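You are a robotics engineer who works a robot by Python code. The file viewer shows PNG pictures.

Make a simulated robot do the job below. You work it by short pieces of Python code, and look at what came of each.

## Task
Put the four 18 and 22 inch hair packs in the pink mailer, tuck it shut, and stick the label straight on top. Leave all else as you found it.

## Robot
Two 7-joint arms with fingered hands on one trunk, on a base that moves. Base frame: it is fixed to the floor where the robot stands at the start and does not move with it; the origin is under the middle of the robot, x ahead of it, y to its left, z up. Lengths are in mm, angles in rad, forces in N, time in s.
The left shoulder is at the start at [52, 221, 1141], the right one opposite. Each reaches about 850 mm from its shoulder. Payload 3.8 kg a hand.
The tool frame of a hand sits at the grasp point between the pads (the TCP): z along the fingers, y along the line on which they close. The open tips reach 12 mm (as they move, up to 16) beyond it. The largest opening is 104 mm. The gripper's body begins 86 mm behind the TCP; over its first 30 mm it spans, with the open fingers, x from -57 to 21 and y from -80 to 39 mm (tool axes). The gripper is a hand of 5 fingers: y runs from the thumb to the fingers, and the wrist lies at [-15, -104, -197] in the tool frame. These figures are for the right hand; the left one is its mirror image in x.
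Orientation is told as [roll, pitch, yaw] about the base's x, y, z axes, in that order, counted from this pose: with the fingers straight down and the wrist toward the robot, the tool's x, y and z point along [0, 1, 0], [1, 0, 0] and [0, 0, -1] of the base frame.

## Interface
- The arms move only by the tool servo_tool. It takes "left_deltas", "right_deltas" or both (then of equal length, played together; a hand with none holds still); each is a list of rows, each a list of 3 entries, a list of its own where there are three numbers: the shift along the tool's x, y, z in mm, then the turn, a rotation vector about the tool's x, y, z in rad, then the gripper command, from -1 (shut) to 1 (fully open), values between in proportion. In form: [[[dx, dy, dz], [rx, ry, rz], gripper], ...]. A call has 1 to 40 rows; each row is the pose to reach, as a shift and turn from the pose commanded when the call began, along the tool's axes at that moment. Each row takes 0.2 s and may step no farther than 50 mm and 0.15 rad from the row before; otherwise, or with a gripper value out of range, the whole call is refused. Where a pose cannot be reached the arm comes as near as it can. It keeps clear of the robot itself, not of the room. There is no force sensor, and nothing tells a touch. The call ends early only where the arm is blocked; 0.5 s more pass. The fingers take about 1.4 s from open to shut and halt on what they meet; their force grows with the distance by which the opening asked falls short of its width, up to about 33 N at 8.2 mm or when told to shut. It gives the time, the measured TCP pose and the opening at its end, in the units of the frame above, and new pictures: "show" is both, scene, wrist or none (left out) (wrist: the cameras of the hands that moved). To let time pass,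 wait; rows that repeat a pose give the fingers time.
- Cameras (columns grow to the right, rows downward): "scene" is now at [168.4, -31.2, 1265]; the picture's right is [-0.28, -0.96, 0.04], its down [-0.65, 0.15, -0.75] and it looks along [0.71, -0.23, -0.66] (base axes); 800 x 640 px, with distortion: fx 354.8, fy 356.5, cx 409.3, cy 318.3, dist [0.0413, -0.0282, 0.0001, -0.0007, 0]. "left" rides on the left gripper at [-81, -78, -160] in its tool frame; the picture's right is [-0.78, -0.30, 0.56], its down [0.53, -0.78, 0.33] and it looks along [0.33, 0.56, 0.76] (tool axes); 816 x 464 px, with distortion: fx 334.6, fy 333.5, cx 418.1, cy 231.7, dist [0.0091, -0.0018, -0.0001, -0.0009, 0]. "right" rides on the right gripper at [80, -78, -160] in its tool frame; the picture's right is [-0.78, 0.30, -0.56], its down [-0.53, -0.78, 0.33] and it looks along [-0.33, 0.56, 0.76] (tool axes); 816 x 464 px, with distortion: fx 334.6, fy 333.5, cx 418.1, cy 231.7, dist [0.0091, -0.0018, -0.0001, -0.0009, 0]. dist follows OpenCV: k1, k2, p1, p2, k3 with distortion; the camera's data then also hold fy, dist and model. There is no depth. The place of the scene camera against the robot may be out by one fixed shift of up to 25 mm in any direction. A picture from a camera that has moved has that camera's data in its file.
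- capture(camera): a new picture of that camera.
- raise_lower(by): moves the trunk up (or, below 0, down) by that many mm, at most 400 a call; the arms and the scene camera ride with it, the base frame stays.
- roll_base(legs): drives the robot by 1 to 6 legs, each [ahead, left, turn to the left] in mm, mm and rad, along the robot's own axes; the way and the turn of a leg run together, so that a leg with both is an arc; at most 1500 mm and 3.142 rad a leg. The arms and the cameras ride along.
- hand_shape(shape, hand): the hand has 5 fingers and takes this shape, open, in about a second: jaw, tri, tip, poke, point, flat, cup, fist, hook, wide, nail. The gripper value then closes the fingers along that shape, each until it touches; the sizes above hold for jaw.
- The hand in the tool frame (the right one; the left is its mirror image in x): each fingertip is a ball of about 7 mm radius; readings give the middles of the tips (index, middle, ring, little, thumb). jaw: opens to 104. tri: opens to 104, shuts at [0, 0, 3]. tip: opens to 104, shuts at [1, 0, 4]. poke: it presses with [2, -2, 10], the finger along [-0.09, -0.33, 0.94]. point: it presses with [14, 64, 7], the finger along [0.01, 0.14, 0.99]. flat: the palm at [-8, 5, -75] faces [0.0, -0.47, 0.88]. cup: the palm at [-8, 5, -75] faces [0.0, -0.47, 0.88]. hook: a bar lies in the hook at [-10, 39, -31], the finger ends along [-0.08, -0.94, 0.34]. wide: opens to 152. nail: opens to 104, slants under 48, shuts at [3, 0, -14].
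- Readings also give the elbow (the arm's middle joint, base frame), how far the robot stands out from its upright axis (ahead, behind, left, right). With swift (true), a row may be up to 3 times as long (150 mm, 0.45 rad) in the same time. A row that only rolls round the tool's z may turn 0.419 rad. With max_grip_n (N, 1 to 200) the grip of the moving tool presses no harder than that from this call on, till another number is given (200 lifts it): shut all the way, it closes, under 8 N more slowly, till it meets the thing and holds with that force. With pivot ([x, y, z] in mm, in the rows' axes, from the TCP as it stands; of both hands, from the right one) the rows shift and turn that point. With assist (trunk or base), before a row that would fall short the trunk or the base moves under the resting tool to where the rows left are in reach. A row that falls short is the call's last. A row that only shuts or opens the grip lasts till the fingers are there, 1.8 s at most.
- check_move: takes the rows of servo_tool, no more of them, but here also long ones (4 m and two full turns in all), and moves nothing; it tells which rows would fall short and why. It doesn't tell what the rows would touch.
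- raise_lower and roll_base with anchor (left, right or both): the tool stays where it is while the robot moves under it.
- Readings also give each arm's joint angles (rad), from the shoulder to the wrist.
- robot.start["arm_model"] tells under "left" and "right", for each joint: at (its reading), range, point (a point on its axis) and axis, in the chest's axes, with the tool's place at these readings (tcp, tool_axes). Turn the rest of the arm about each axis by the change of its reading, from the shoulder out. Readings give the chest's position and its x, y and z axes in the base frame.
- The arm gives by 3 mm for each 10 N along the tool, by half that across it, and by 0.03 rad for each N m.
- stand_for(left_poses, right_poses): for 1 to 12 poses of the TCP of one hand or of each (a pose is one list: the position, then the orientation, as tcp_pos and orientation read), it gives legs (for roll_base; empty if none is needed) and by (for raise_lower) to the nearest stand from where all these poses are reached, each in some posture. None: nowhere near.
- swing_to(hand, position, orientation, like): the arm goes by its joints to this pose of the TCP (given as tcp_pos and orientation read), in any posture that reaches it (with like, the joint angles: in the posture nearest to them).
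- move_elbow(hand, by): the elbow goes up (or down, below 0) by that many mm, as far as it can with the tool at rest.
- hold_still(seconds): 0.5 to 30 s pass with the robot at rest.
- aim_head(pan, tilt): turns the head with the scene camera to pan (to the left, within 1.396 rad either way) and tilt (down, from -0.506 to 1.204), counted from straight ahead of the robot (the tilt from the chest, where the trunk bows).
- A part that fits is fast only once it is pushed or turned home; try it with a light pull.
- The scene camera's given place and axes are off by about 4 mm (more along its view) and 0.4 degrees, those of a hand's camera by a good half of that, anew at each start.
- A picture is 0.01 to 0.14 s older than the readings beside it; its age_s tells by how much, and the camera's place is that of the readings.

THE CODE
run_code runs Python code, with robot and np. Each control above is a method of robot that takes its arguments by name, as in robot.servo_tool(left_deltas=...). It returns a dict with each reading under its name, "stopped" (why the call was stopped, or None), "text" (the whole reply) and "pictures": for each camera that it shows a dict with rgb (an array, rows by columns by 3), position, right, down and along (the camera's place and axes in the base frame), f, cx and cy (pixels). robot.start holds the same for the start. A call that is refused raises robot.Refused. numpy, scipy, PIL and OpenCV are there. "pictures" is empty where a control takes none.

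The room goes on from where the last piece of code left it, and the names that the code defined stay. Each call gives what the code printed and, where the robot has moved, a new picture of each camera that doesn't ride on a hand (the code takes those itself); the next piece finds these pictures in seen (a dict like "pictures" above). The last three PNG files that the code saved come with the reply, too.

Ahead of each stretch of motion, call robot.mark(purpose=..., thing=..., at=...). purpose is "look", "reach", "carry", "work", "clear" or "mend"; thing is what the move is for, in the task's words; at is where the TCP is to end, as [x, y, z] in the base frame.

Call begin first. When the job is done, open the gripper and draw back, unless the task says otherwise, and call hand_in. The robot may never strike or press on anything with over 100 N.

Request:
begin()

```text
The code runs in /workdir/runs/start0.
time: 0.0
left_tcp_pos: [425.8, -63.0, 1020.9]
left_orientation: [0.0, 0.001, 0.0]
left_opening: 103.6
left_shape: jaw
left_fingertips: [[-6.3, 58.5, 3.7], [10.2, 58.9, 3.9], [27.7, 59.3, -0.2], [43.0, 57.1, -18.7], [-0.3, -59.2, 2.3]]
left_joint angles: [1.66, 0.262, -1.29, 1.99, -2.187, 1.874, -1.609]
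left_elbow: [342.1, 267.2, 1131.9]
right_tcp_pos: [326.3, -476.1, 915.7]
right_orientation: [0.001, -0.001, 0.001]
right_opening: 103.7
right_shape: jaw
right_fingertips: [[5.9, 59.0, 2.9], [-11.5, 58.6, 4.0], [-27.9, 58.6, -0.2], [-43.3, 56.8, -19.2], [0.0, -59.0, 2.4]]
right_joint angles: [0.276, 2.56, -0.991, 2.257, 0.838, 0.206, 1.225]
right_elbow: [40.2, -402.3, 1371.5]
trunk travel left (down, up): [-220.0, 237.0]
robot x, y, heading: [-0.2, -0.8, -0.001]
stands out: [502.0, 316.0, 333.0, 539.0]
chest position: [13.8, 0.9, 1146.8]
chest axes: [[0.9891, 0.0, -0.1473], [0.0, 1.0, 0.0001], [0.1473, -0.0001, 0.9891]]
head pan, tilt: [-0.284, 0.583]
at 0 s; pictures: scene
```

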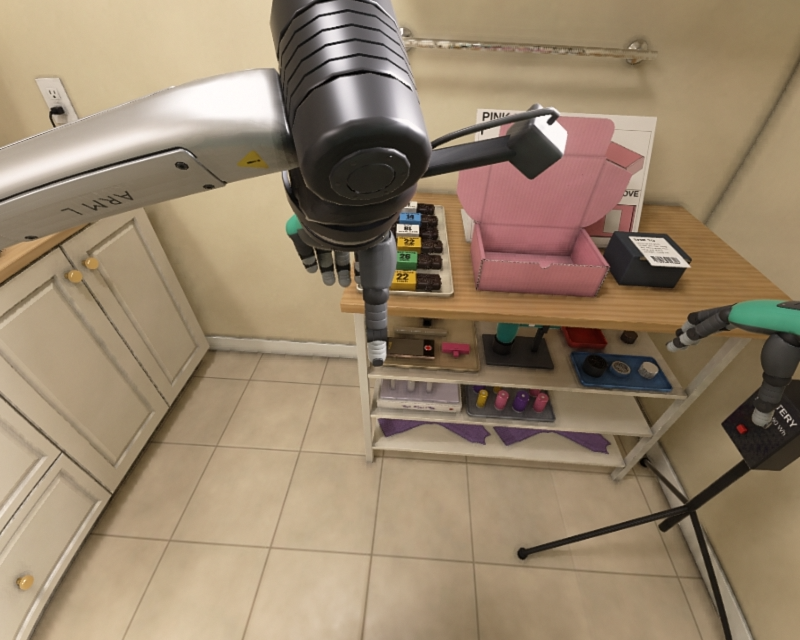

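```python
import numpy as np, cv2, json
from PIL import Image
print(robot.start.keys())
for k,v in robot.start.items():
    if k not in ('pictures','text'): print(k, v)
pics={}
for c in ['scene','left','right']:
    r=robot.capture(camera=c)
    p=r['pictures'][c]; pics[c]=p
    print(c,{k:v for k,v in p.items() if k!='rgb'})
    Image.fromarray(p['rgb']).save(f'{c}0.png')
```

```text
dict_keys(['stopped', 'text', 'time', 'left_tcp_pos', 'left_orientation', 'left_opening', 'left_shape', 'left_fingertips', 'left_joint angles', 'left_elbow', 'right_tcp_pos', 'right_orientation', 'right_opening', 'right_shape', 'right_fingertips', 'right_joint angles', 'right_elbow', 'trunk travel left (down, up)', 'robot x, y, heading', 'stands out', 'chest position', 'chest axes', 'head pan, tilt', 'pictures', 'arm_model'])
stopped None
time 0.0
left_tcp_pos [425.8, -63.0, 1020.9]
left_orientation [0.0, 0.001, 0.0]
left_opening 103.6
left_shape jaw
left_fingertips [[-6.3, 58.5, 3.7], [10.2, 58.9, 3.9], [27.7, 59.3, -0.2], [43.0, 57.1, -18.7], [-0.3, -59.2, 2.3]]
left_joint angles [1.66, 0.262, -1.29, 1.99, -2.187, 1.874, -1.609]
left_elbow [342.1, 267.2, 1131.9]
right_tcp_pos [326.3, -476.1, 915.7]
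right_orientation [0.001, -0.001, 0.001]
right_opening 103.7
right_shape jaw
right_fingertips [[5.9, 59.0, 2.9], [-11.5, 58.6, 4.0], [-27.9, 58.6, -0.2], [-43.3, 56.8, -19.2], [0.0, -59.0, 2.4]]
right_joint angles [0.276, 2.56, -0.991, 2.257, 0.838, 0.206, 1.225]
right_elbow [40.2, -402.3, 1371.5]
trunk travel left (down, up) [-220.0, 237.0]
robot x, y, heading [-0.2, -0.8, -0.001]
stands out [502.0, 316.0, 333.0, 539.0]
chest position [13.8, 0.9, 1146.8]
chest axes [[0.9891, 0.0, -0.1473], [0.0, 1.0, 0.0001], [0.1473, -0.0001, 0.9891]]
head pan, tilt [-0.284, 0.583]
arm_model {'left': {'at': [1.65928, 0.26162, -1.29067, 1.9895, -2.18672, 1.87536, -1.60954], 'range': [[-1.15192, 2.96706], [-0.40143, 2.56563], [-2.56563, 2.56563], [0.03491, 2.51327], [-2.86234, 2.86234], [-2.00713, 2.00713], [-3.00197, 3.00197]], 'point': [[39.7, 152.2, 0.2], [39.7, 221.2, 0.2], [124.0, 243.9, 7.7], [327.3, 269.3, 34.0], [336.3, 165.1, 64.8], [294.6, -47.5, 117.6], [333.8, -47.5, 79.1]], 'axis': [[0.0, -1.0, 0.0001], [-0.0886, 0.0001, 0.9961], [-0.9622, -0.2587, -0.0856], [0.1564, -0.2672, -0.9509], [0.1873, 0.9533, -0.2371], [0.7012, 0.0393, 0.7118], [-0.7124, -0.0001, 0.7018]], 'slides': [False, False, False, False, False, False, False], 'tcp': [426.8, -62.5, -62.2], 'tool_axes': [[-0.0004, 1.0, -0.0003], [0.9892, 0.0004, 0.1466], [0.1466, -0.0003, -0.9892]]}, 'right': {'at': [0.27663, 2.55953, -0.99152, 2.25741, 0.83758, 0.2056, 1.2254], 'range': [[-1.15192, 2.96706], [-0.40143, 2.56563], [-2.56563, 2.56563], [0.03491, 2.51327], [-2.86234, 2.86234], [-2.00713, 2.00713], [-3.00197, 3.00197]], 'point': [[39.7, -152.0, 0.2], [39.7, -221.0, 0.3], [19.7, -269.1, 70.7], [-7.6, -402.2, 226.3], [67.5, -448.0, 161.9], [212.3, -490.9, -2.2], [251.5, -490.9, -40.8]], 'axis': [[0.0, -1.0, 0.0001],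 [-0.9619, 0.0, -0.2733], [-0.2283, -0.5497, 0.8036], [0.7228, 0.4573, 0.5181], [0.6491, -0.1923, -0.736], [0.6598, -0.3391, 0.6706], [0.7127, -0.0002, -0.7014]], 'slides': [False, False, False, False, False, False, False], 'tcp': [344.6, -475.9, -182.0], 'tool_axes': [[0.0005, 1.0, 0.0003], [0.9891, -0.0006, 0.1471], [0.1471, 0.0002, -0.9891]]}}
scene {'position': array([ 168.4,  -31.2, 1265. ]), 'right': array([-0.2768, -0.9601,  0.0411]), 'down': array([-0.6457,  0.1541, -0.7479]), 'along': array([ 0.7117, -0.2336, -0.6625]), 'f': 354.8, 'cx': 409.3, 'cy': 318.3, 'fy': 356.5, 'dist': array([ 0.0413, -0.0282,  0.0001, -0.0007,  0.    ]), 'model': 'radial', 'age_s': 0.106}
left {'position': array([ 348.2, -143.1, 1183.3]), 'right': array([-0.2954, -0.7766, -0.5565]), 'down': array([-0.7777,  0.5339, -0.3321]), 'along': array([ 0.5549,  0.3346, -0.7617]), 'f': 334.6, 'cx': 418.1, 'cy': 231.7, 'fy': 333.5, 'dist': array([ 0.0091, -0.0018, -0.0001, -0.0009,  0.    ]), 'model': 'radial', 'age_s': 0.11}
right {'position': array([ 248.3, -395.8, 1075.5]), 'right': array([ 0.2959, -0.7759,  0.5572]), 'down': array([-0.7774, -0.5346, -0.3316]), 'along': array([ 0.5552, -0.335 , -0.7613]), 'f': 334.6, 'cx': 418.1, 'cy': 231.7, 'fy': 333.5, 'dist': array([ 0.0091, -0.0018, -0.0001, -0.0009,  0.    ]), 'model': 'radial', 'age_s': 0.119}
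at 0 s; pictures: scene0.png, left0.png, right0.png
```

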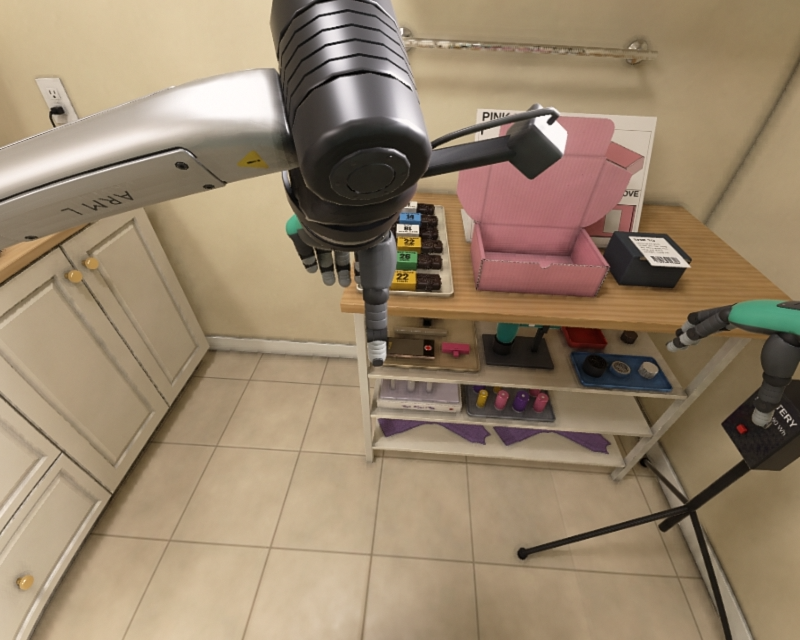

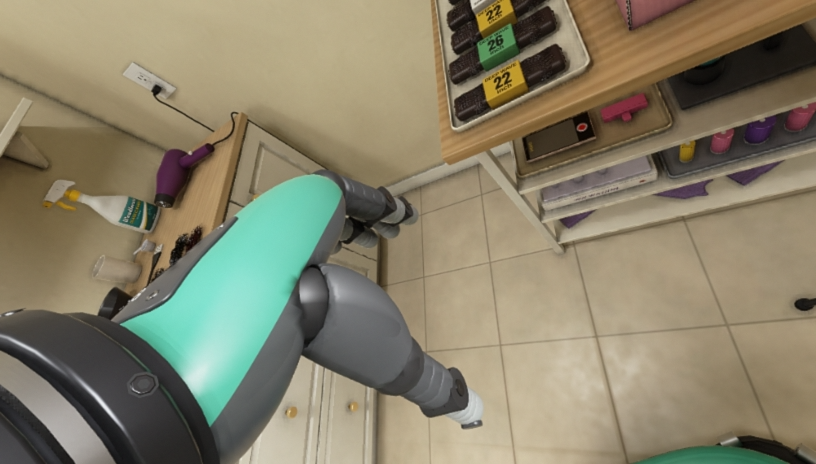

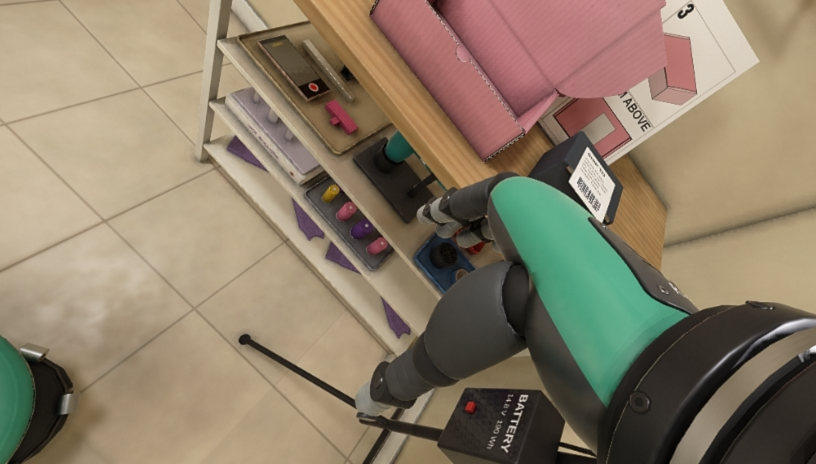

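```python
from scipy.spatial.transform import Rotation as Rot
def K_of(p): return np.array([[p['f'],0,p['cx']],[0,p.get('fy',p['f']),p['cy']],[0,0,1.]])
def ray(p,u,v):
    xy=cv2.undistortPoints(np.array([[[u,v]]],float),K_of(p),np.array(p['dist'],float))[0,0]
    d=xy[0]*np.array(p['right'])+xy[1]*np.array(p['down'])+np.array(p['along'])
    return np.array(p['position'],float), d/np.linalg.norm(d)
def onz(p,u,v,z):
    o,d=ray(p,u,v); return o+d*(z-o[2])/d[2]
def proj(p,X):
    X=np.atleast_2d(np.array(X,float))-np.array(p['position'])
    c=np.stack([X@p['right'],X@p['down'],X@p['along']],1)
    uv,_=cv2.projectPoints(c,np.zeros(3),np.zeros(3),K_of(p),np.array(p['dist'],float))
    return uv[:,0]
def tri(*obs):
    A=np.zeros((3,3));b=np.zeros(3)
    rs=[ray(p,u,v) for p,u,v in obs]
    for o,d in rs:
        M=np.eye(3)-np.outer(d,d);A+=M;b+=M@o
    X=np.linalg.solve(A,b)
    return X,[float(np.linalg.norm(np.cross(X-o,d))) for o,d in rs]
def crop(p,box,s,name,grid=20):
    x0,y0,x1,y1=box
    im=p['rgb'][y0:y1,x0:x1]
    im=cv2.resize(im,None,fx=s,fy=s,interpolation=cv2.INTER_CUBIC).copy()
    if grid:
        for x in range((x0//grid+1)*grid,x1,grid):
            X=int((x-x0+.5)*s); cv2.line(im,(X,0),(X,8),(255,255,0),1); cv2.putText(im,str(x),(X-12,20),0,0.38,(0,0,255),1)
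        for y in range((y0//grid+1)*grid,y1,grid):
            Y=int((y-y0+.5)*s); cv2.line(im,(0,Y),(8,Y),(255,255,0),1); cv2.putText(im,str(y),(10,Y+4),0,0.38,(0,0,255),1)
    Image.fromarray(im).save(name)
np.set_printoptions(precision=1,suppress=True,linewidth=160)
crop(pics['scene'],(380,90,720,340),4,'a.png')
crop(pics['right'],(340,0,780,260),3,'b.png')
crop(pics['left'],(400,0,720,180),4,'c.png')
```

```text
at 0 s; pictures: a.png, b.png, c.png
```

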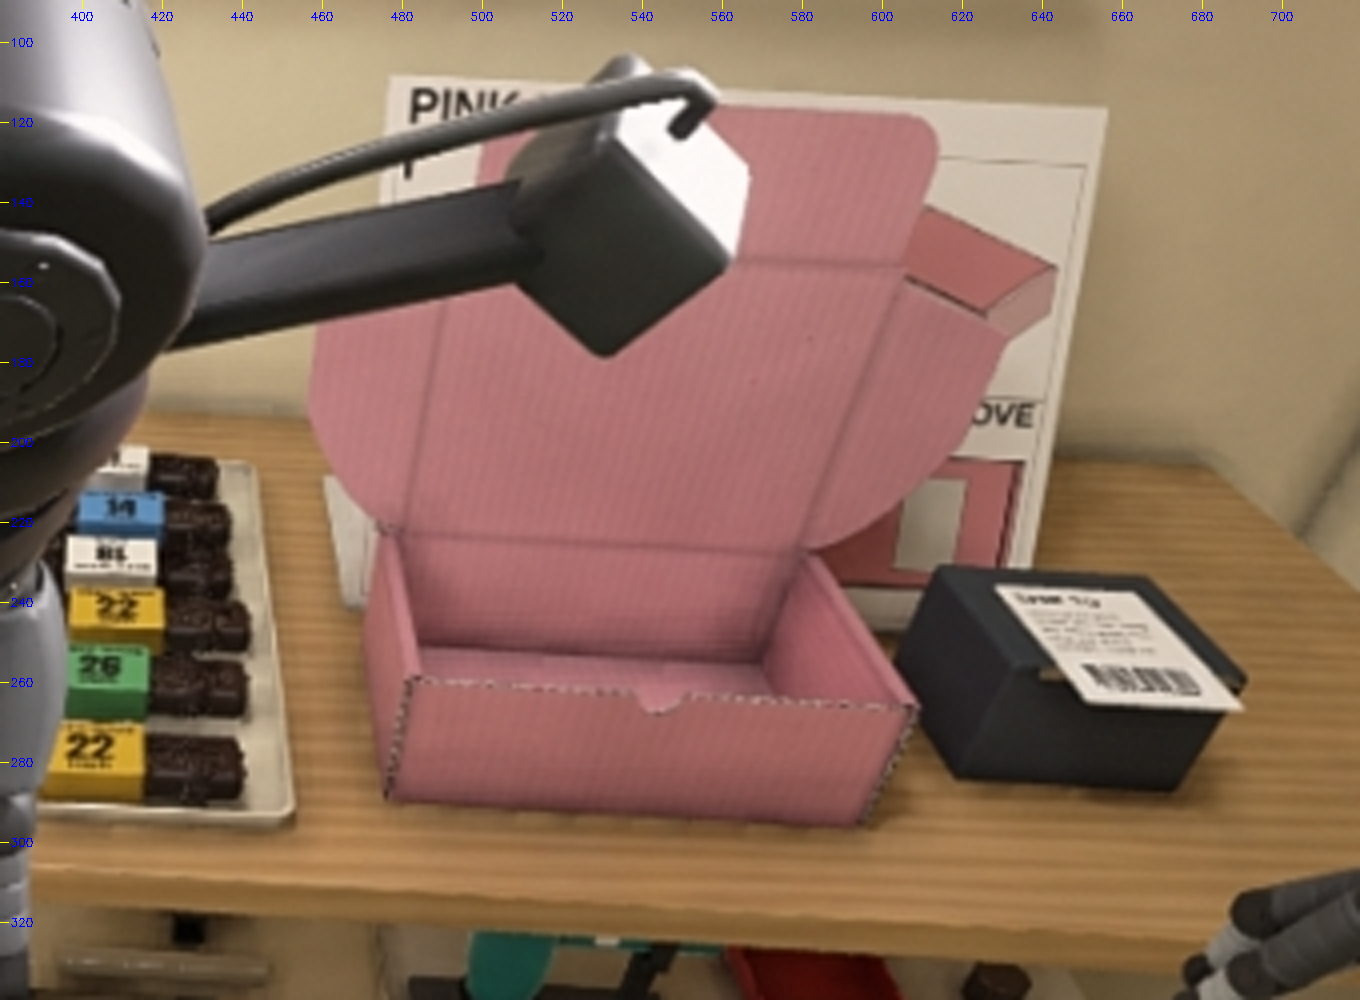

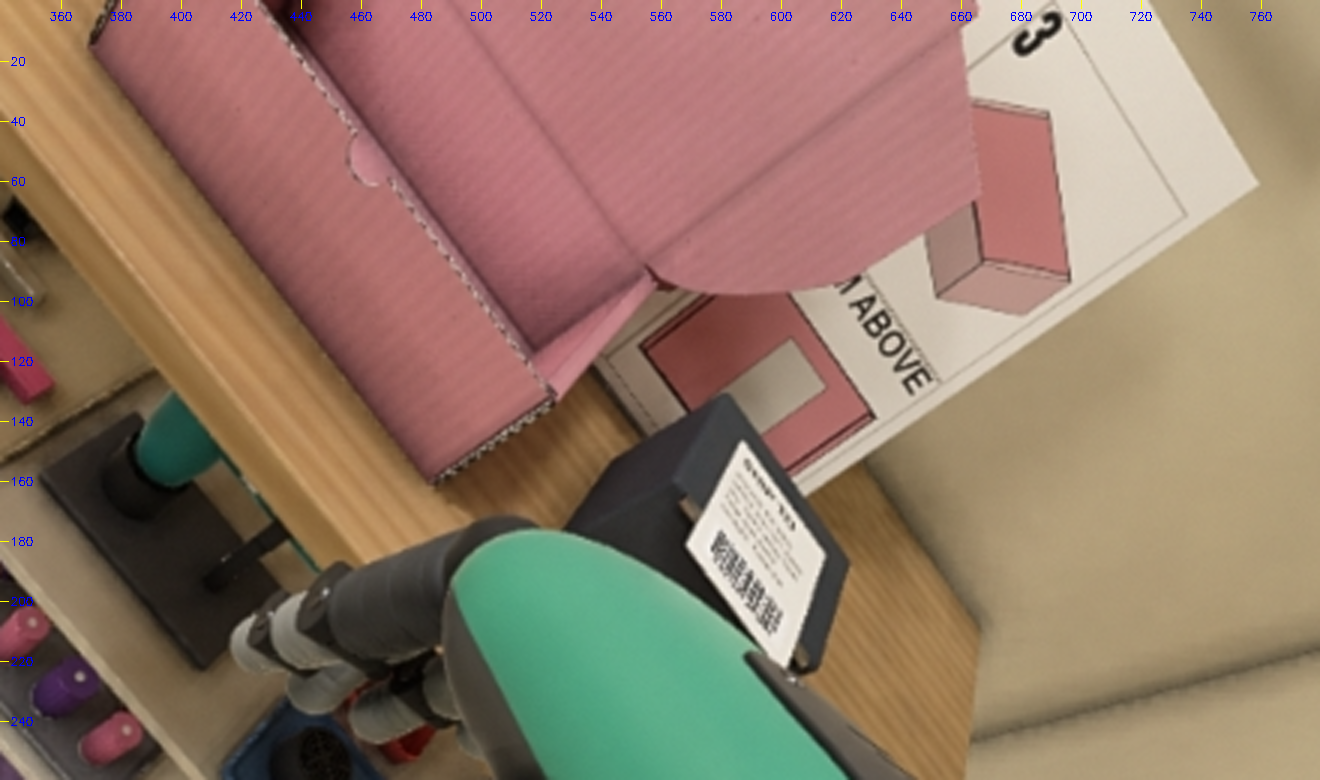

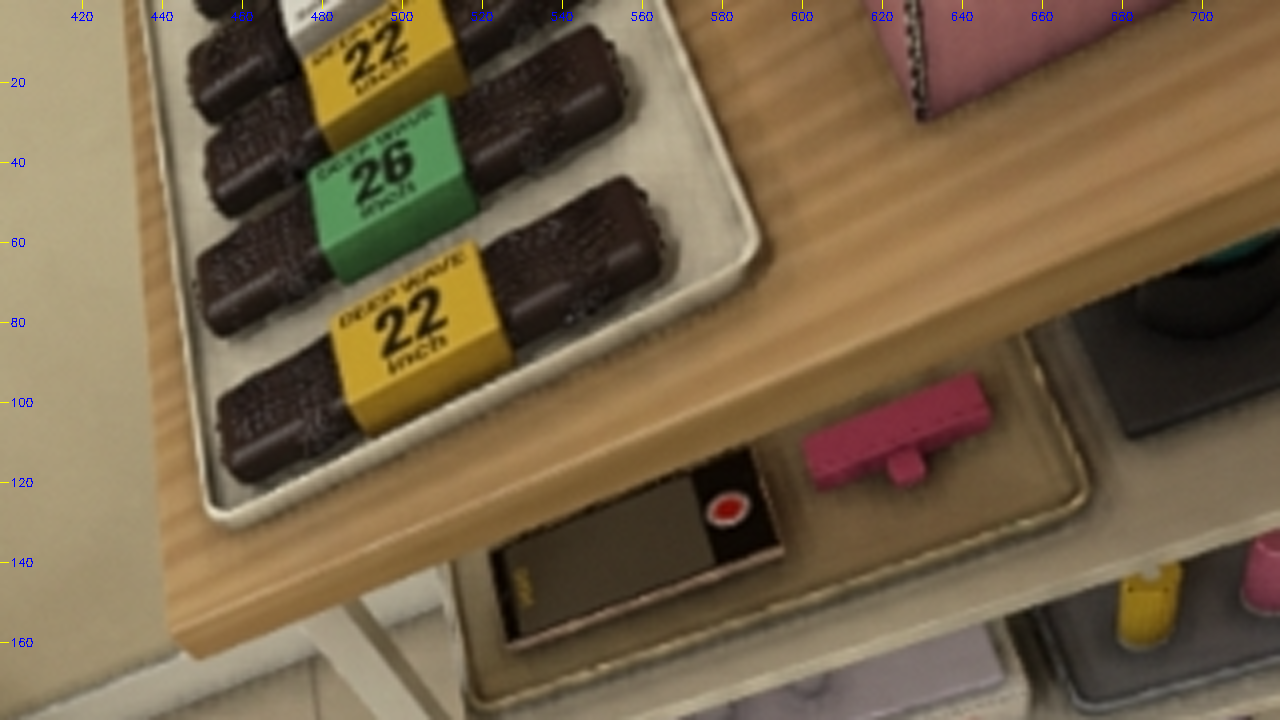

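```python
S,L,Rr=pics['scene'],pics['left'],pics['right']
print('FL bottom',tri((S,476.5,289.5),(Rr,370.5,14.5),(L,629.5,30)))
print('FL bottom RL',tri((Rr,370.5,14.5),(L,629.5,30)))
print('FR bottom',tri((S,595,296),(Rr,483.5,161.5)))
print('FR top',tri((S,608.7,266),(Rr,524.5,133)))
print('BR top',tri((S,581,227.5),(Rr,555,88)))
print('lid TR',tri((S,605,156),(Rr,660,10)))
print('wing tip',tri((S,631,173.5),(Rr,666,65)))
print('table FL',tri((S,341,305),(L,442.5,158)))
print('label BL',tri((S,650.5,265),(Rr,568.5,181.5)))
print('label TL',tri((S,628,235.5),(Rr,587,146)))
print('label TR',tri((S,662,237),(Rr,615,184)))
print('label BR',tri((S,690.5,266.5),(Rr,602,223)))
print('card TR',tri((S,656.5,116.5),(Rr,759,61)))
print('table BR',tri((S,682,206.5),(Rr,666.5,210)))
print('22 band TR front',tri((S,415.5,280),(L,523,80)))
print('22 band TR back',tri((S,415,270.5),(L,518,60)))
print('tray FR',tri((S,452,294),(L,588,61)))
print('battery red',tri((S,742,429),(Rr,470,407)))
print('foot',tri((S,522,553),(Rr,245,340),(L,803,304)))
```

```text
FL bottom (array([ 693.2, -343.9,  811.8]), [13.036568059564274, 8.145125257598535, 6.39709171747951])
FL bottom RL (array([ 699.5, -342.5,  799.3]), [0.9078441008900844, 0.9078441008900947])
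FR bottom (array([ 604.9, -567.8,  822.3]), [11.948617595157254, 11.948617595157327])
FR top (array([ 615.1, -574.5,  886.2]), [12.665158142448073, 12.665158142448051])
BR top (array([ 758.8, -612.6,  890.5]), [12.787579586005995, 12.787579586006146])
lid TR (array([ 795.2, -632.6, 1028.4]), [14.552221390789025, 14.552221390789631])
wing tip (array([ 764.6, -686.9, 1003.5]), [11.707522357928111, 11.707522357927987])
table FL (array([674.8, -68. , 849.3]), [2.8957600252040776, 2.8957600252039795])
label BL (array([ 604.7, -664.7,  883.6]), [11.69984814029802, 11.699848140297988])
label TL (array([ 713.1, -702.2,  884.9]), [12.88547345718992, 12.885473457190509])
label TR (array([ 697.7, -782. ,  880.8]), [12.654724741656072, 12.654724741655656])
label BR (array([ 577.8, -731.7,  888. ]), [11.799205862421328, 11.799205862420937])
card TR (array([ 924.6, -862.7, 1070. ]), [11.697949505098759, 11.697949505098851])
table BR (array([  944.8, -1141.4,   810.9]), [13.366420895520601, 13.36642089552067])
22 band TR front (array([ 628.1, -192.2,  917.4]), [3.4867779549524447, 3.4867779549522555])
22 band TR back (array([ 665.4, -203. ,  909.9]), [3.684532880146447, 3.6845328801465462])
tray FR (array([ 622.1, -256.6,  884.3]), [0.42083133747702584, 0.4208313374771221])
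battery red (array([ 321.3, -672.3,  756.5]), [0.3275729780677007, 0.3275729780677712])
foot (array([ 385.5, -489.5,   51.1]), [6.433287552720415, 3.8456700433111997, 8.29490283919516])
at 0 s; pictures: none, as the robot has not moved
```

```python
R0=np.array([[0,1,0],[1,0,0],[0,0,-1.]]).T
def Rof(o): return Rot.from_euler('xyz',o).as_matrix()@R0
def tips(st,h):
    return np.array(st[h+'_tcp_pos'])+np.array(st[h+'_fingertips'])@Rof(st[h+'_orientation']).T
st=robot.start
for h in ['left','right']:
    print(h,tips(st,h)); print(proj(S,tips(st,h))); print(proj(pics[h],tips(st,h)))
crop(S,(280,220,420,380),6,'a.png',10)
crop(S,(650,290,800,450),6,'b.png',10)
```

```text
left [[ 484.3  -69.3 1017.1]
 [ 484.7  -52.8 1016.9]
 [ 485.1  -35.3 1021. ]
 [ 482.9  -20.  1039.5]
 [ 366.6  -63.3 1018.7]]
[[354.8 296.3]
 [339.9 298.3]
 [323.3 297.4]
 [306.4 286.7]
 [370.3 377.1]]
[[410.6 215.1]
 [392.4 227.8]
 [370.  238.7]
 [335.8 244.6]
 [468.  402.5]]
right [[ 385.3 -470.1  912.9]
 [ 384.9 -487.5  911.7]
 [ 384.9 -503.9  915.9]
 [ 383.1 -519.4  934.9]
 [ 267.3 -476.2  913.2]]
[[663.5 359.3]
 [673.4 357.8]
 [684.5 353.6]
 [702.3 342.9]
 [748.7 434. ]]
[[429.4 212.7]
 [447.6 227.6]
 [468.8 238.1]
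 [504.2 243.4]
 [371.3 402. ]]
at 0 s; pictures: a.png, b.png
```

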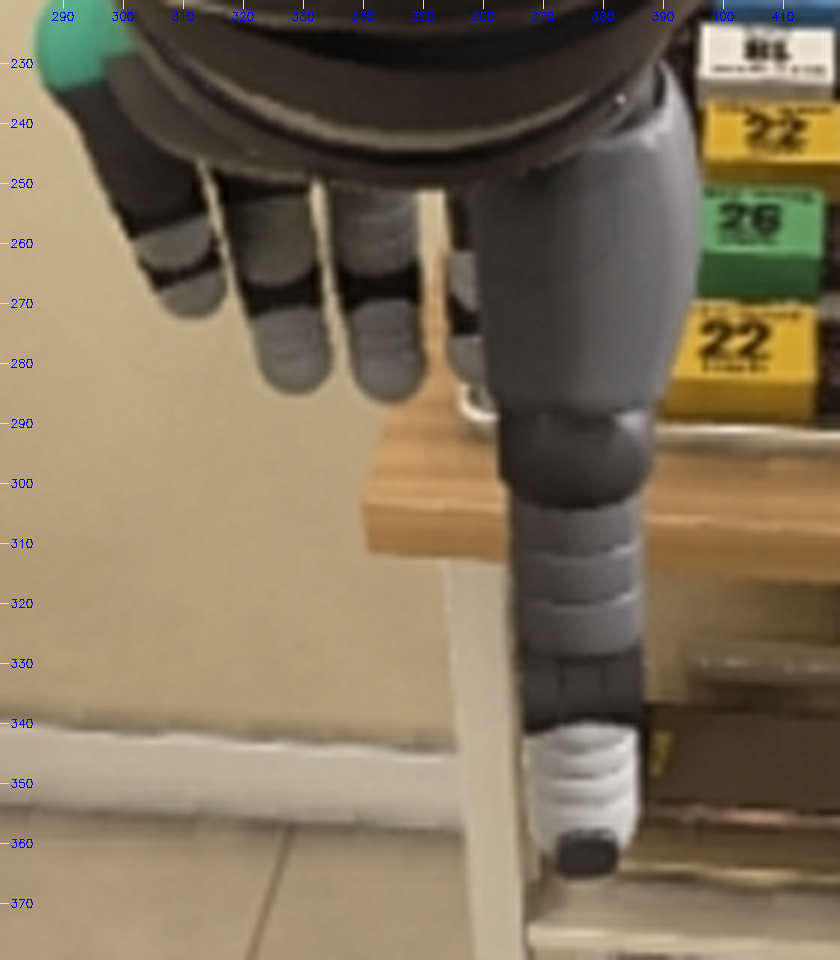

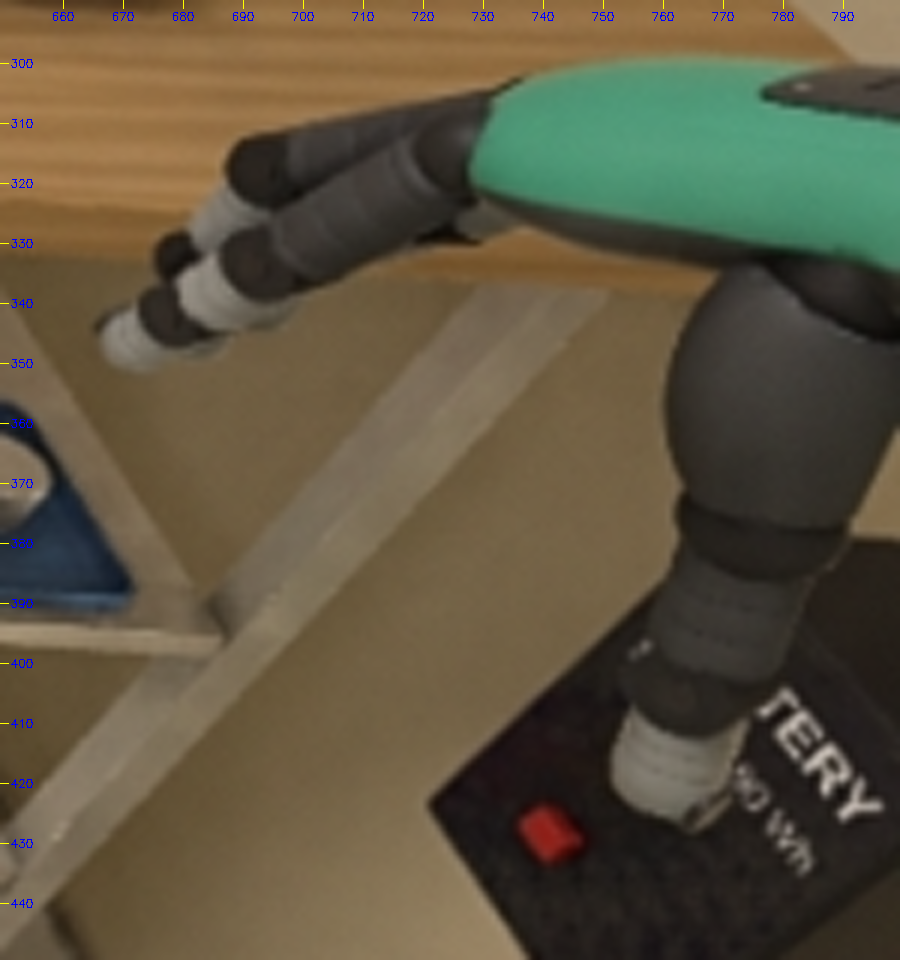

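```python
from scipy.optimize import least_squares
def corr(p,dp,dr):
    q=dict(p); Rm=Rot.from_rotvec(dr).as_matrix()
    q['position']=np.array(p['position'])+dp
    for k in ['right','down','along']: q[k]=Rm@np.array(p[k])
    return q
obs={
'FLb':[('S',476.5,289.5),('R',370.5,14.5),('L',629.5,30)],
'FRb':[('S',595,296),('R',483.5,161.5)],
'FRt':[('S',608.7,266),('R',524.5,133)],
'BRt':[('S',581,227.5),('R',555,88)],
'wing':[('S',631,173.5),('R',666,65)],
'tabFL':[('S',340,303.5),('L',442.5,158)],
'lBL':[('S',650.5,265),('R',568.5,181.5)],
'lTL':[('S',628,235.5),('R',587,146)],
'lTR':[('S',662,237),('R',615,184)],
'lBR':[('S',690.5,266.5),('R',602,223)],
'card':[('S',656.5,116.5),('R',759,61)],
'tabBR':[('S',682,206.5),('R',666.5,210)],
'b1':[('S',415.5,280),('L',523,80)],
'b2':[('S',415,270.5),('L',518,60)],
'red':[('S',741,428.5),('R',470,407)],
'foot':[('S',522,553),('R',245,340),('L',803,304)],
}
tl,tr=tips(st,'left'),tips(st,'right')
known=[(tl[1],344,280),(tl[2],328.5,279),(tl[3],311.5,266.5),(tl[4],377,356),(tr[0],671.5,346),(tr[4],761,418)]
cams={'S':S,'L':L,'R':Rr}
names=list(obs)
def unpack(x):
    c={'S':corr(S,x[0:3],x[3:6]),'L':corr(L,x[6:9],x[9:12]),'R':corr(Rr,x[12:15],x[15:18])}
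    return c,x[18:].reshape(-1,3)
def res(x):
    c,P=unpack(x); r=[]
    for n,X in zip(names,P):
        for k,u,v in obs[n]: r+=list((proj(c[k],X)[0]-[u,v])/0.7)
    for X,u,v in known: r+=list((proj(c['S'],X)[0]-[u,v])/1.5)
    r+=list(x[0:3]/20)+list(x[3:6]/0.005)+list(x[6:9]/2)+list(x[9:12]/0.005)+list(x[12:15]/2)+list(x[15:18]/0.005)
    return np.array(r)
x0=np.r_[np.zeros(18),np.concatenate([tri(*[(cams[k],u,v) for k,u,v in obs[n]])[0] for n in names])]
sol=least_squares(res,x0,x_scale='jac')
c,P=unpack(sol.x)
print(np.round(sol.x[:18],4).tolist(), sol.cost)
for n,X in zip(names,P): print(n,X)
print(res(sol.x))
Sc=c['S']
```

```text
[-6.1922, 6.8182, -18.6408, 0.0023, 0.0005, 0.0019, -0.4642, -0.4008, -1.0396, -0.0015, -0.0001, 0.0002, -0.5719, -0.5975, 1.1883, -0.0016, 0.0004, -0.0031] 5.166797853246246
FLb [ 699.9 -344.3  798.4]
FRb [ 616.6 -576.1  800. ]
FRt [ 620.3 -577.8  870.8]
BRt [ 761.1 -613.3  878.1]
wing [ 753.9 -678.5  995.9]
tabFL [722.1 -59.2 794.7]
lBL [ 608.8 -669.   869.3]
lTL [ 713.6 -702.6  873. ]
lTR [ 695.1 -779.8  870.8]
lBR [ 578.8 -734.1  875.6]
card [ 904.3 -845.5 1062.2]
tabBR [  933.5 -1129.1   804.7]
b1 [ 706.4 -210.1  837.4]
b2 [ 758.7 -225.   823.4]
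red [ 341.4 -759.7  659.3]
foot [ 388.3 -499.8   -4.3]
[-0.4 -1.  -0.2  0.2  0.3  0.2 -0.1  0.6  0.3 -0.2 -0.2  0.8  0.5 -0.2 -0.2  0.4  0.3 -0.1  0.2 -0.3 -0.2 -0.  -0.3 -0.4  0.4  0.2  0.2 -0.5 -0.3  0.1 -0.2
  0.4  0.3 -0.1 -0.1  0.1  0.1 -0.   0.2 -0.5 -0.4  0.1  0.  -0.  -0.  -0.  -0.   0.1  0.1  0.   0.4  0.3 -0.3 -0.1  0.1  0.1 -0.1 -0.  -0.2 -0.2 -0.   0.3
  0.2  0.1 -0.2  0.1 -0.1 -0.3  0.6  0.1 -0.3 -0.  -0.3  0.4  0.1 -0.2  0.7 -0.5 -0.2  0.3 -0.3  0.3 -0.9  0.5  0.1  0.4 -0.2 -0.2 -0.5 -0.3 -0.   0.  -0.3
 -0.3  0.6 -0.3  0.1 -0.6]
at 0 s; pictures: none, as the robot has not moved
```

```python
Lc,Rc=c['L'],c['R']
e=[onz(Sc,u,v,800) for u,v in [(340,303.5),(380,305.5),(500,312),(600,318.5),(680,324)]]
print(np.array(e)); d=e[-1]-e[0]; print(np.arctan2(d[1],d[0])+np.pi/2)
e2=[onz(Lc,u,v,800) for u,v in [(442.5,158),(580,100),(720,41)]]; print(np.array(e2)); d=e2[-1]-e2[0]; print(np.arctan2(d[1],d[0])+np.pi/2)
print('left edge',onz(Lc,431,0,800))
print('back',onz(Sc,420,193,800),onz(Sc,682,206.5,800))
for n,u,v in [('22',402,276),('26',404.5,256),('22',408.5,241),('18',407.5,228),('14',409.5,216.5),('18',408,204.5)]:
    print(n,onz(Sc,u,v,835))
print('tray',onz(Sc,452,292,812),onz(Sc,443,205,812),onz(Lc,455,130,812),onz(Lc,588,61,812))
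print('tripod foot',onz(Sc,522,553,0),onz(Sc,645,465,0))
print('cab',onz(Sc,208,348,0),onz(Sc,110,495,0),onz(Sc,30,635,0))
print('legs',onz(Sc,369,461,0),onz(Sc,617,479,0))
print('wall',onz(Sc,220,350,0),onz(Sc,350,358,0), onz(Sc,690,530,0),onz(Sc,755,635,0))
```

```text
[[ 714.7  -59.2  800. ]
 [ 690.8 -133.9  800. ]
 [ 617.5 -358.   800. ]
 [ 554.4 -540.   800. ]
 [ 504.  -682.5  800. ]]
-0.32586068030125404
[[ 717.5  -60.1  800. ]
 [ 653.3 -250.7  800. ]
 [ 608.8 -381.5  800. ]]
-0.32598187537122136
left edge [1095.  -188.9  800. ]
back [1197.6 -373.8  800. ] [  941.9 -1141.2   800. ]
22 [ 729.7 -188.3  835. ]
26 [ 800.9 -213.1  835. ]
22 [ 861.  -239.2  835. ]
18 [ 921.6 -254.   835. ]
14 [ 979.7 -275.7  835. ]
18 [1049.2 -291.4  835. ]
tray [ 684.9 -281.8  812. ] [1076.2 -404.9  812. ] [737.2 -99.8 812. ] [ 687.7 -284.3  812. ]
tripod foot [ 387.8 -497.9    0. ] [  518.7 -1081.3     0. ]
cab [1518.6  511.     0. ] [896.2 730.4   0. ] [539.6 845.3   0. ]
legs [ 789.6 -103.1    0. ] [ 502.  -943.2    0. ]
wall [1492.2  457.7    0. ] [1297.4 -112.7    0. ] [  299.4 -1061.7     0. ] [   21.7 -1026.6     0. ]
at 0 s; pictures: none, as the robot has not moved
```

```python
crop(Rr,(0,300,200,464),5,'a.png')
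crop(L,(600,380,816,464),5,'b.png')
for z in [50,100,150,200,250]:
    print(z,[ (onz(Rc,u,v,z)[:2].round(), np.linalg.norm(onz(Rc,u,v,z)[:2]).round()) for u,v in [(0,337),(48,350),(74,400),(55,445)]])
    print(z,[ (onz(Lc,u,v,z)[:2].round(), np.linalg.norm(onz(Lc,u,v,z)[:2]).round()) for u,v in [(640,461),(735,437),(780,440),(814,452)]])
```

```text
50 [(array([214., -97.]), np.float64(235.0)), (array([ 220., -173.]), np.float64(280.0)), (array([ 156., -269.]), np.float64(311.0)), (array([  82., -294.]), np.float64(305.0))]
50 [(array([204.,  11.]), np.float64(205.0)), (array([ 197., -199.]), np.float64(280.0)), (array([ 171., -268.]), np.float64(317.0)), (array([ 139., -303.]), np.float64(334.0))]
100 [(array([ 215., -112.]), np.float64(243.0)), (array([ 221., -184.]), np.float64(288.0)), (array([ 160., -276.]), np.float64(319.0)), (array([  90., -299.]), np.float64(312.0))]
100 [(array([211.,   4.]), np.float64(211.0)), (array([ 203., -196.]), np.float64(283.0)), (array([ 179., -262.]), np.float64(317.0)), (array([ 148., -296.]), np.float64(331.0))]
150 [(array([ 217., -126.]), np.float64(251.0)), (array([ 222., -195.]), np.float64(296.0)), (array([ 165., -282.]), np.float64(326.0)), (array([  98., -304.]), np.float64(319.0))]
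150 [(array([217.,  -3.]), np.float64(217.0)), (array([ 210., -194.]), np.float64(286.0)), (array([ 187., -257.]), np.float64(317.0)), (array([ 157., -289.]), np.float64(329.0))]
200 [(array([ 219., -141.]), np.float64(260.0)), (array([ 224., -206.]), np.float64(304.0)), (array([ 169., -288.]), np.float64(334.0)), (array([ 106., -309.]), np.float64(327.0))]
200 [(array([223., -10.]), np.float64(223.0)), (array([ 217., -191.]), np.float64(289.0)), (array([ 194., -251.]), np.float64(317.0)), (array([ 166., -282.]), np.float64(328.0))]
250 [(array([ 220., -155.]), np.float64(270.0)), (array([ 225., -217.]), np.float64(312.0)), (array([ 174., -294.]), np.float64(342.0)), (array([ 114., -314.]), np.float64(334.0))]
250 [(array([230., -17.]), np.float64(230.0)), (array([ 223., -189.]), np.float64(293.0)), (array([ 202., -246.]), np.float64(318.0)), (array([ 176., -275.]), np.float64(326.0))]
at 0 s; pictures: a.png, b.png
```

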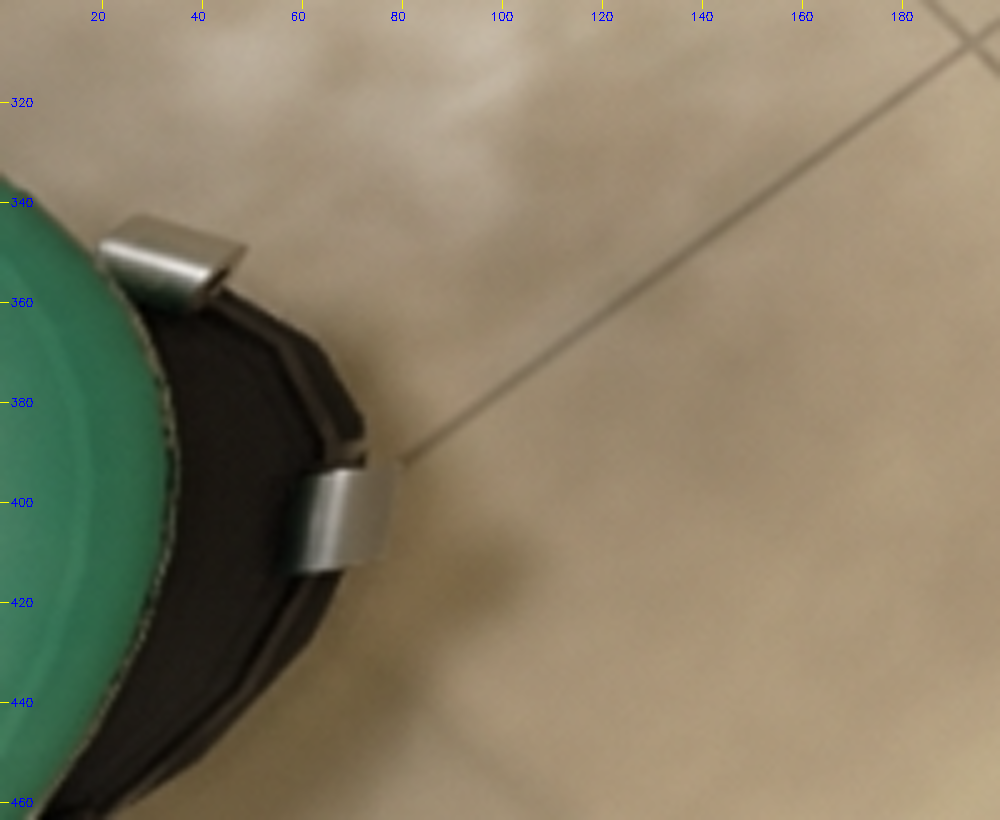

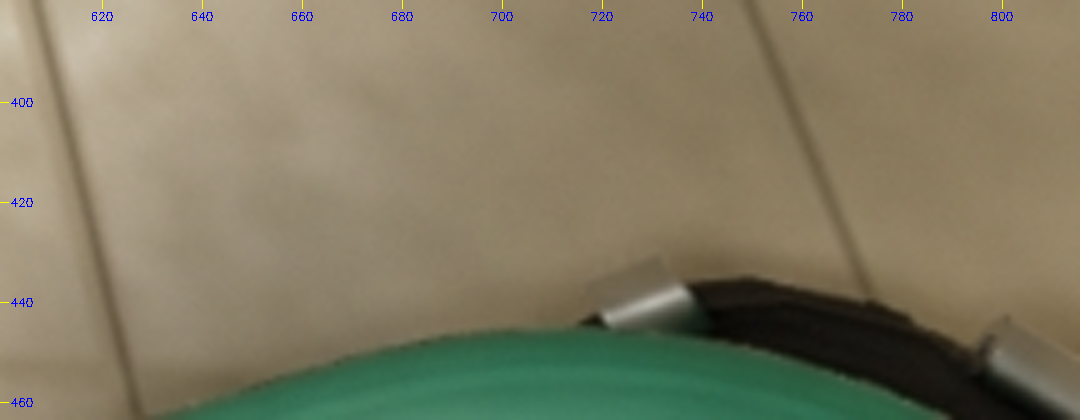

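```python
robot.mark(purpose='look',thing='the stand beside the table',at=st['right_tcp_pos'])
r=robot.aim_head(pan=-0.95,tilt=0.35)
S1=r['pictures']['scene']; print({k:v for k,v in S1.items() if k!='rgb'})
```

```text
{'position': array([ 135.1,  -95.8, 1296.9]), 'right': array([-0.8, -0.6,  0.1]), 'down': array([-0.3,  0.3, -0.9]), 'along': array([ 0.5, -0.8, -0.4]), 'f': 354.8, 'cx': 409.3, 'cy': 318.3, 'fy': 356.5, 'dist': array([ 0., -0.,  0., -0.,  0.]), 'model': 'radial', 'age_s': 0.118}
at 1 s; pictures: scene
```

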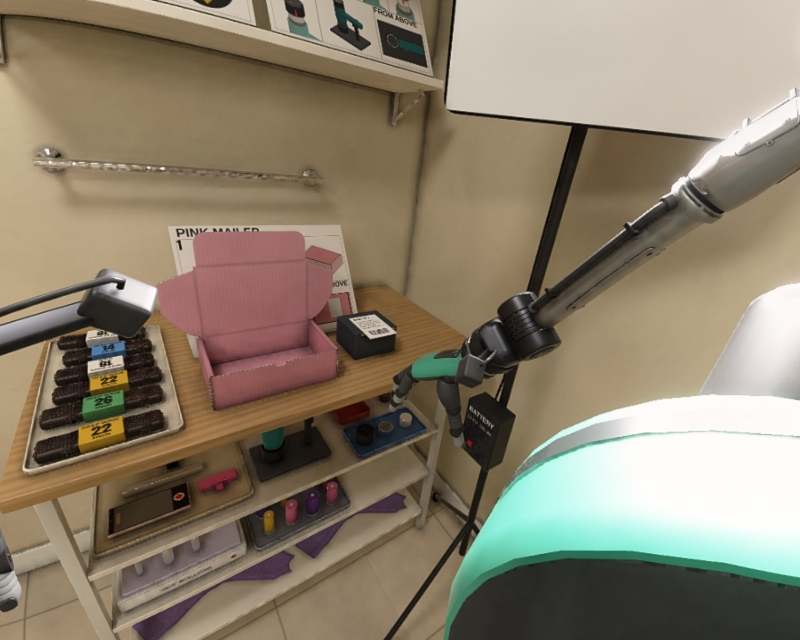

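```python
np.set_printoptions(precision=3,suppress=True,linewidth=160)
Pd=dict(zip(names,P))
def axes(p): return np.stack([p['right'],p['down'],p['along']],1)
dp0,dr0=sol.x[0:3],sol.x[3:6]
A0=axes(S);A1=axes(S1)
S1a=corr(S1,dp0,A1@A0.T@dr0); S1b=corr(S1,A1@A0.T@dp0,A1@A0.T@dr0)
for n in ['FLb','FRb','FRt','BRt','lBL','lTL','lTR','lBR','card','red']:
    print(n,proj(S1a,Pd[n]).round(1),proj(S1b,Pd[n]).round(1))
print(proj(S1a,tr).round(1),proj(S1b,tr).round(1))
crop(S1,(140,210,420,420),5,'a.png',10)
crop(S1,(10,310,210,490),6,'b.png',10)
crop(S1,(380,340,540,560),5,'c.png',10)
```

```text
FLb [[216.2 407.5]] [[216.5 409.4]]
FRb [[338.4 375.3]] [[339.7 376.6]]
FRt [[339.  347.5]] [[340.3 348.6]]
BRt [[309.4 318.5]] [[310.4 319.2]]
lBL [[370.5 336.8]] [[372.  337.7]]
lTL [[349.1 316.8]] [[350.3 317.4]]
lTR [[374. 312.]] [[375.4 312.6]]
lBR [[397.2 330.5]] [[398.8 331.3]]
card [[340.1 223.4]] [[341.1 223.4]]
red [[470.2 440.1]] [[472.5 441.8]]
[[393.5 403.3]
 [400.2 399. ]
 [406.4 392.5]
 [414.  379.7]
 [459.5 438.5]] [[396.1 405.4]
 [402.8 401.1]
 [409.  394.5]
 [416.6 381.5]
 [463.3 441.4]]
at 1 s; pictures: a.png, b.png, c.png
```

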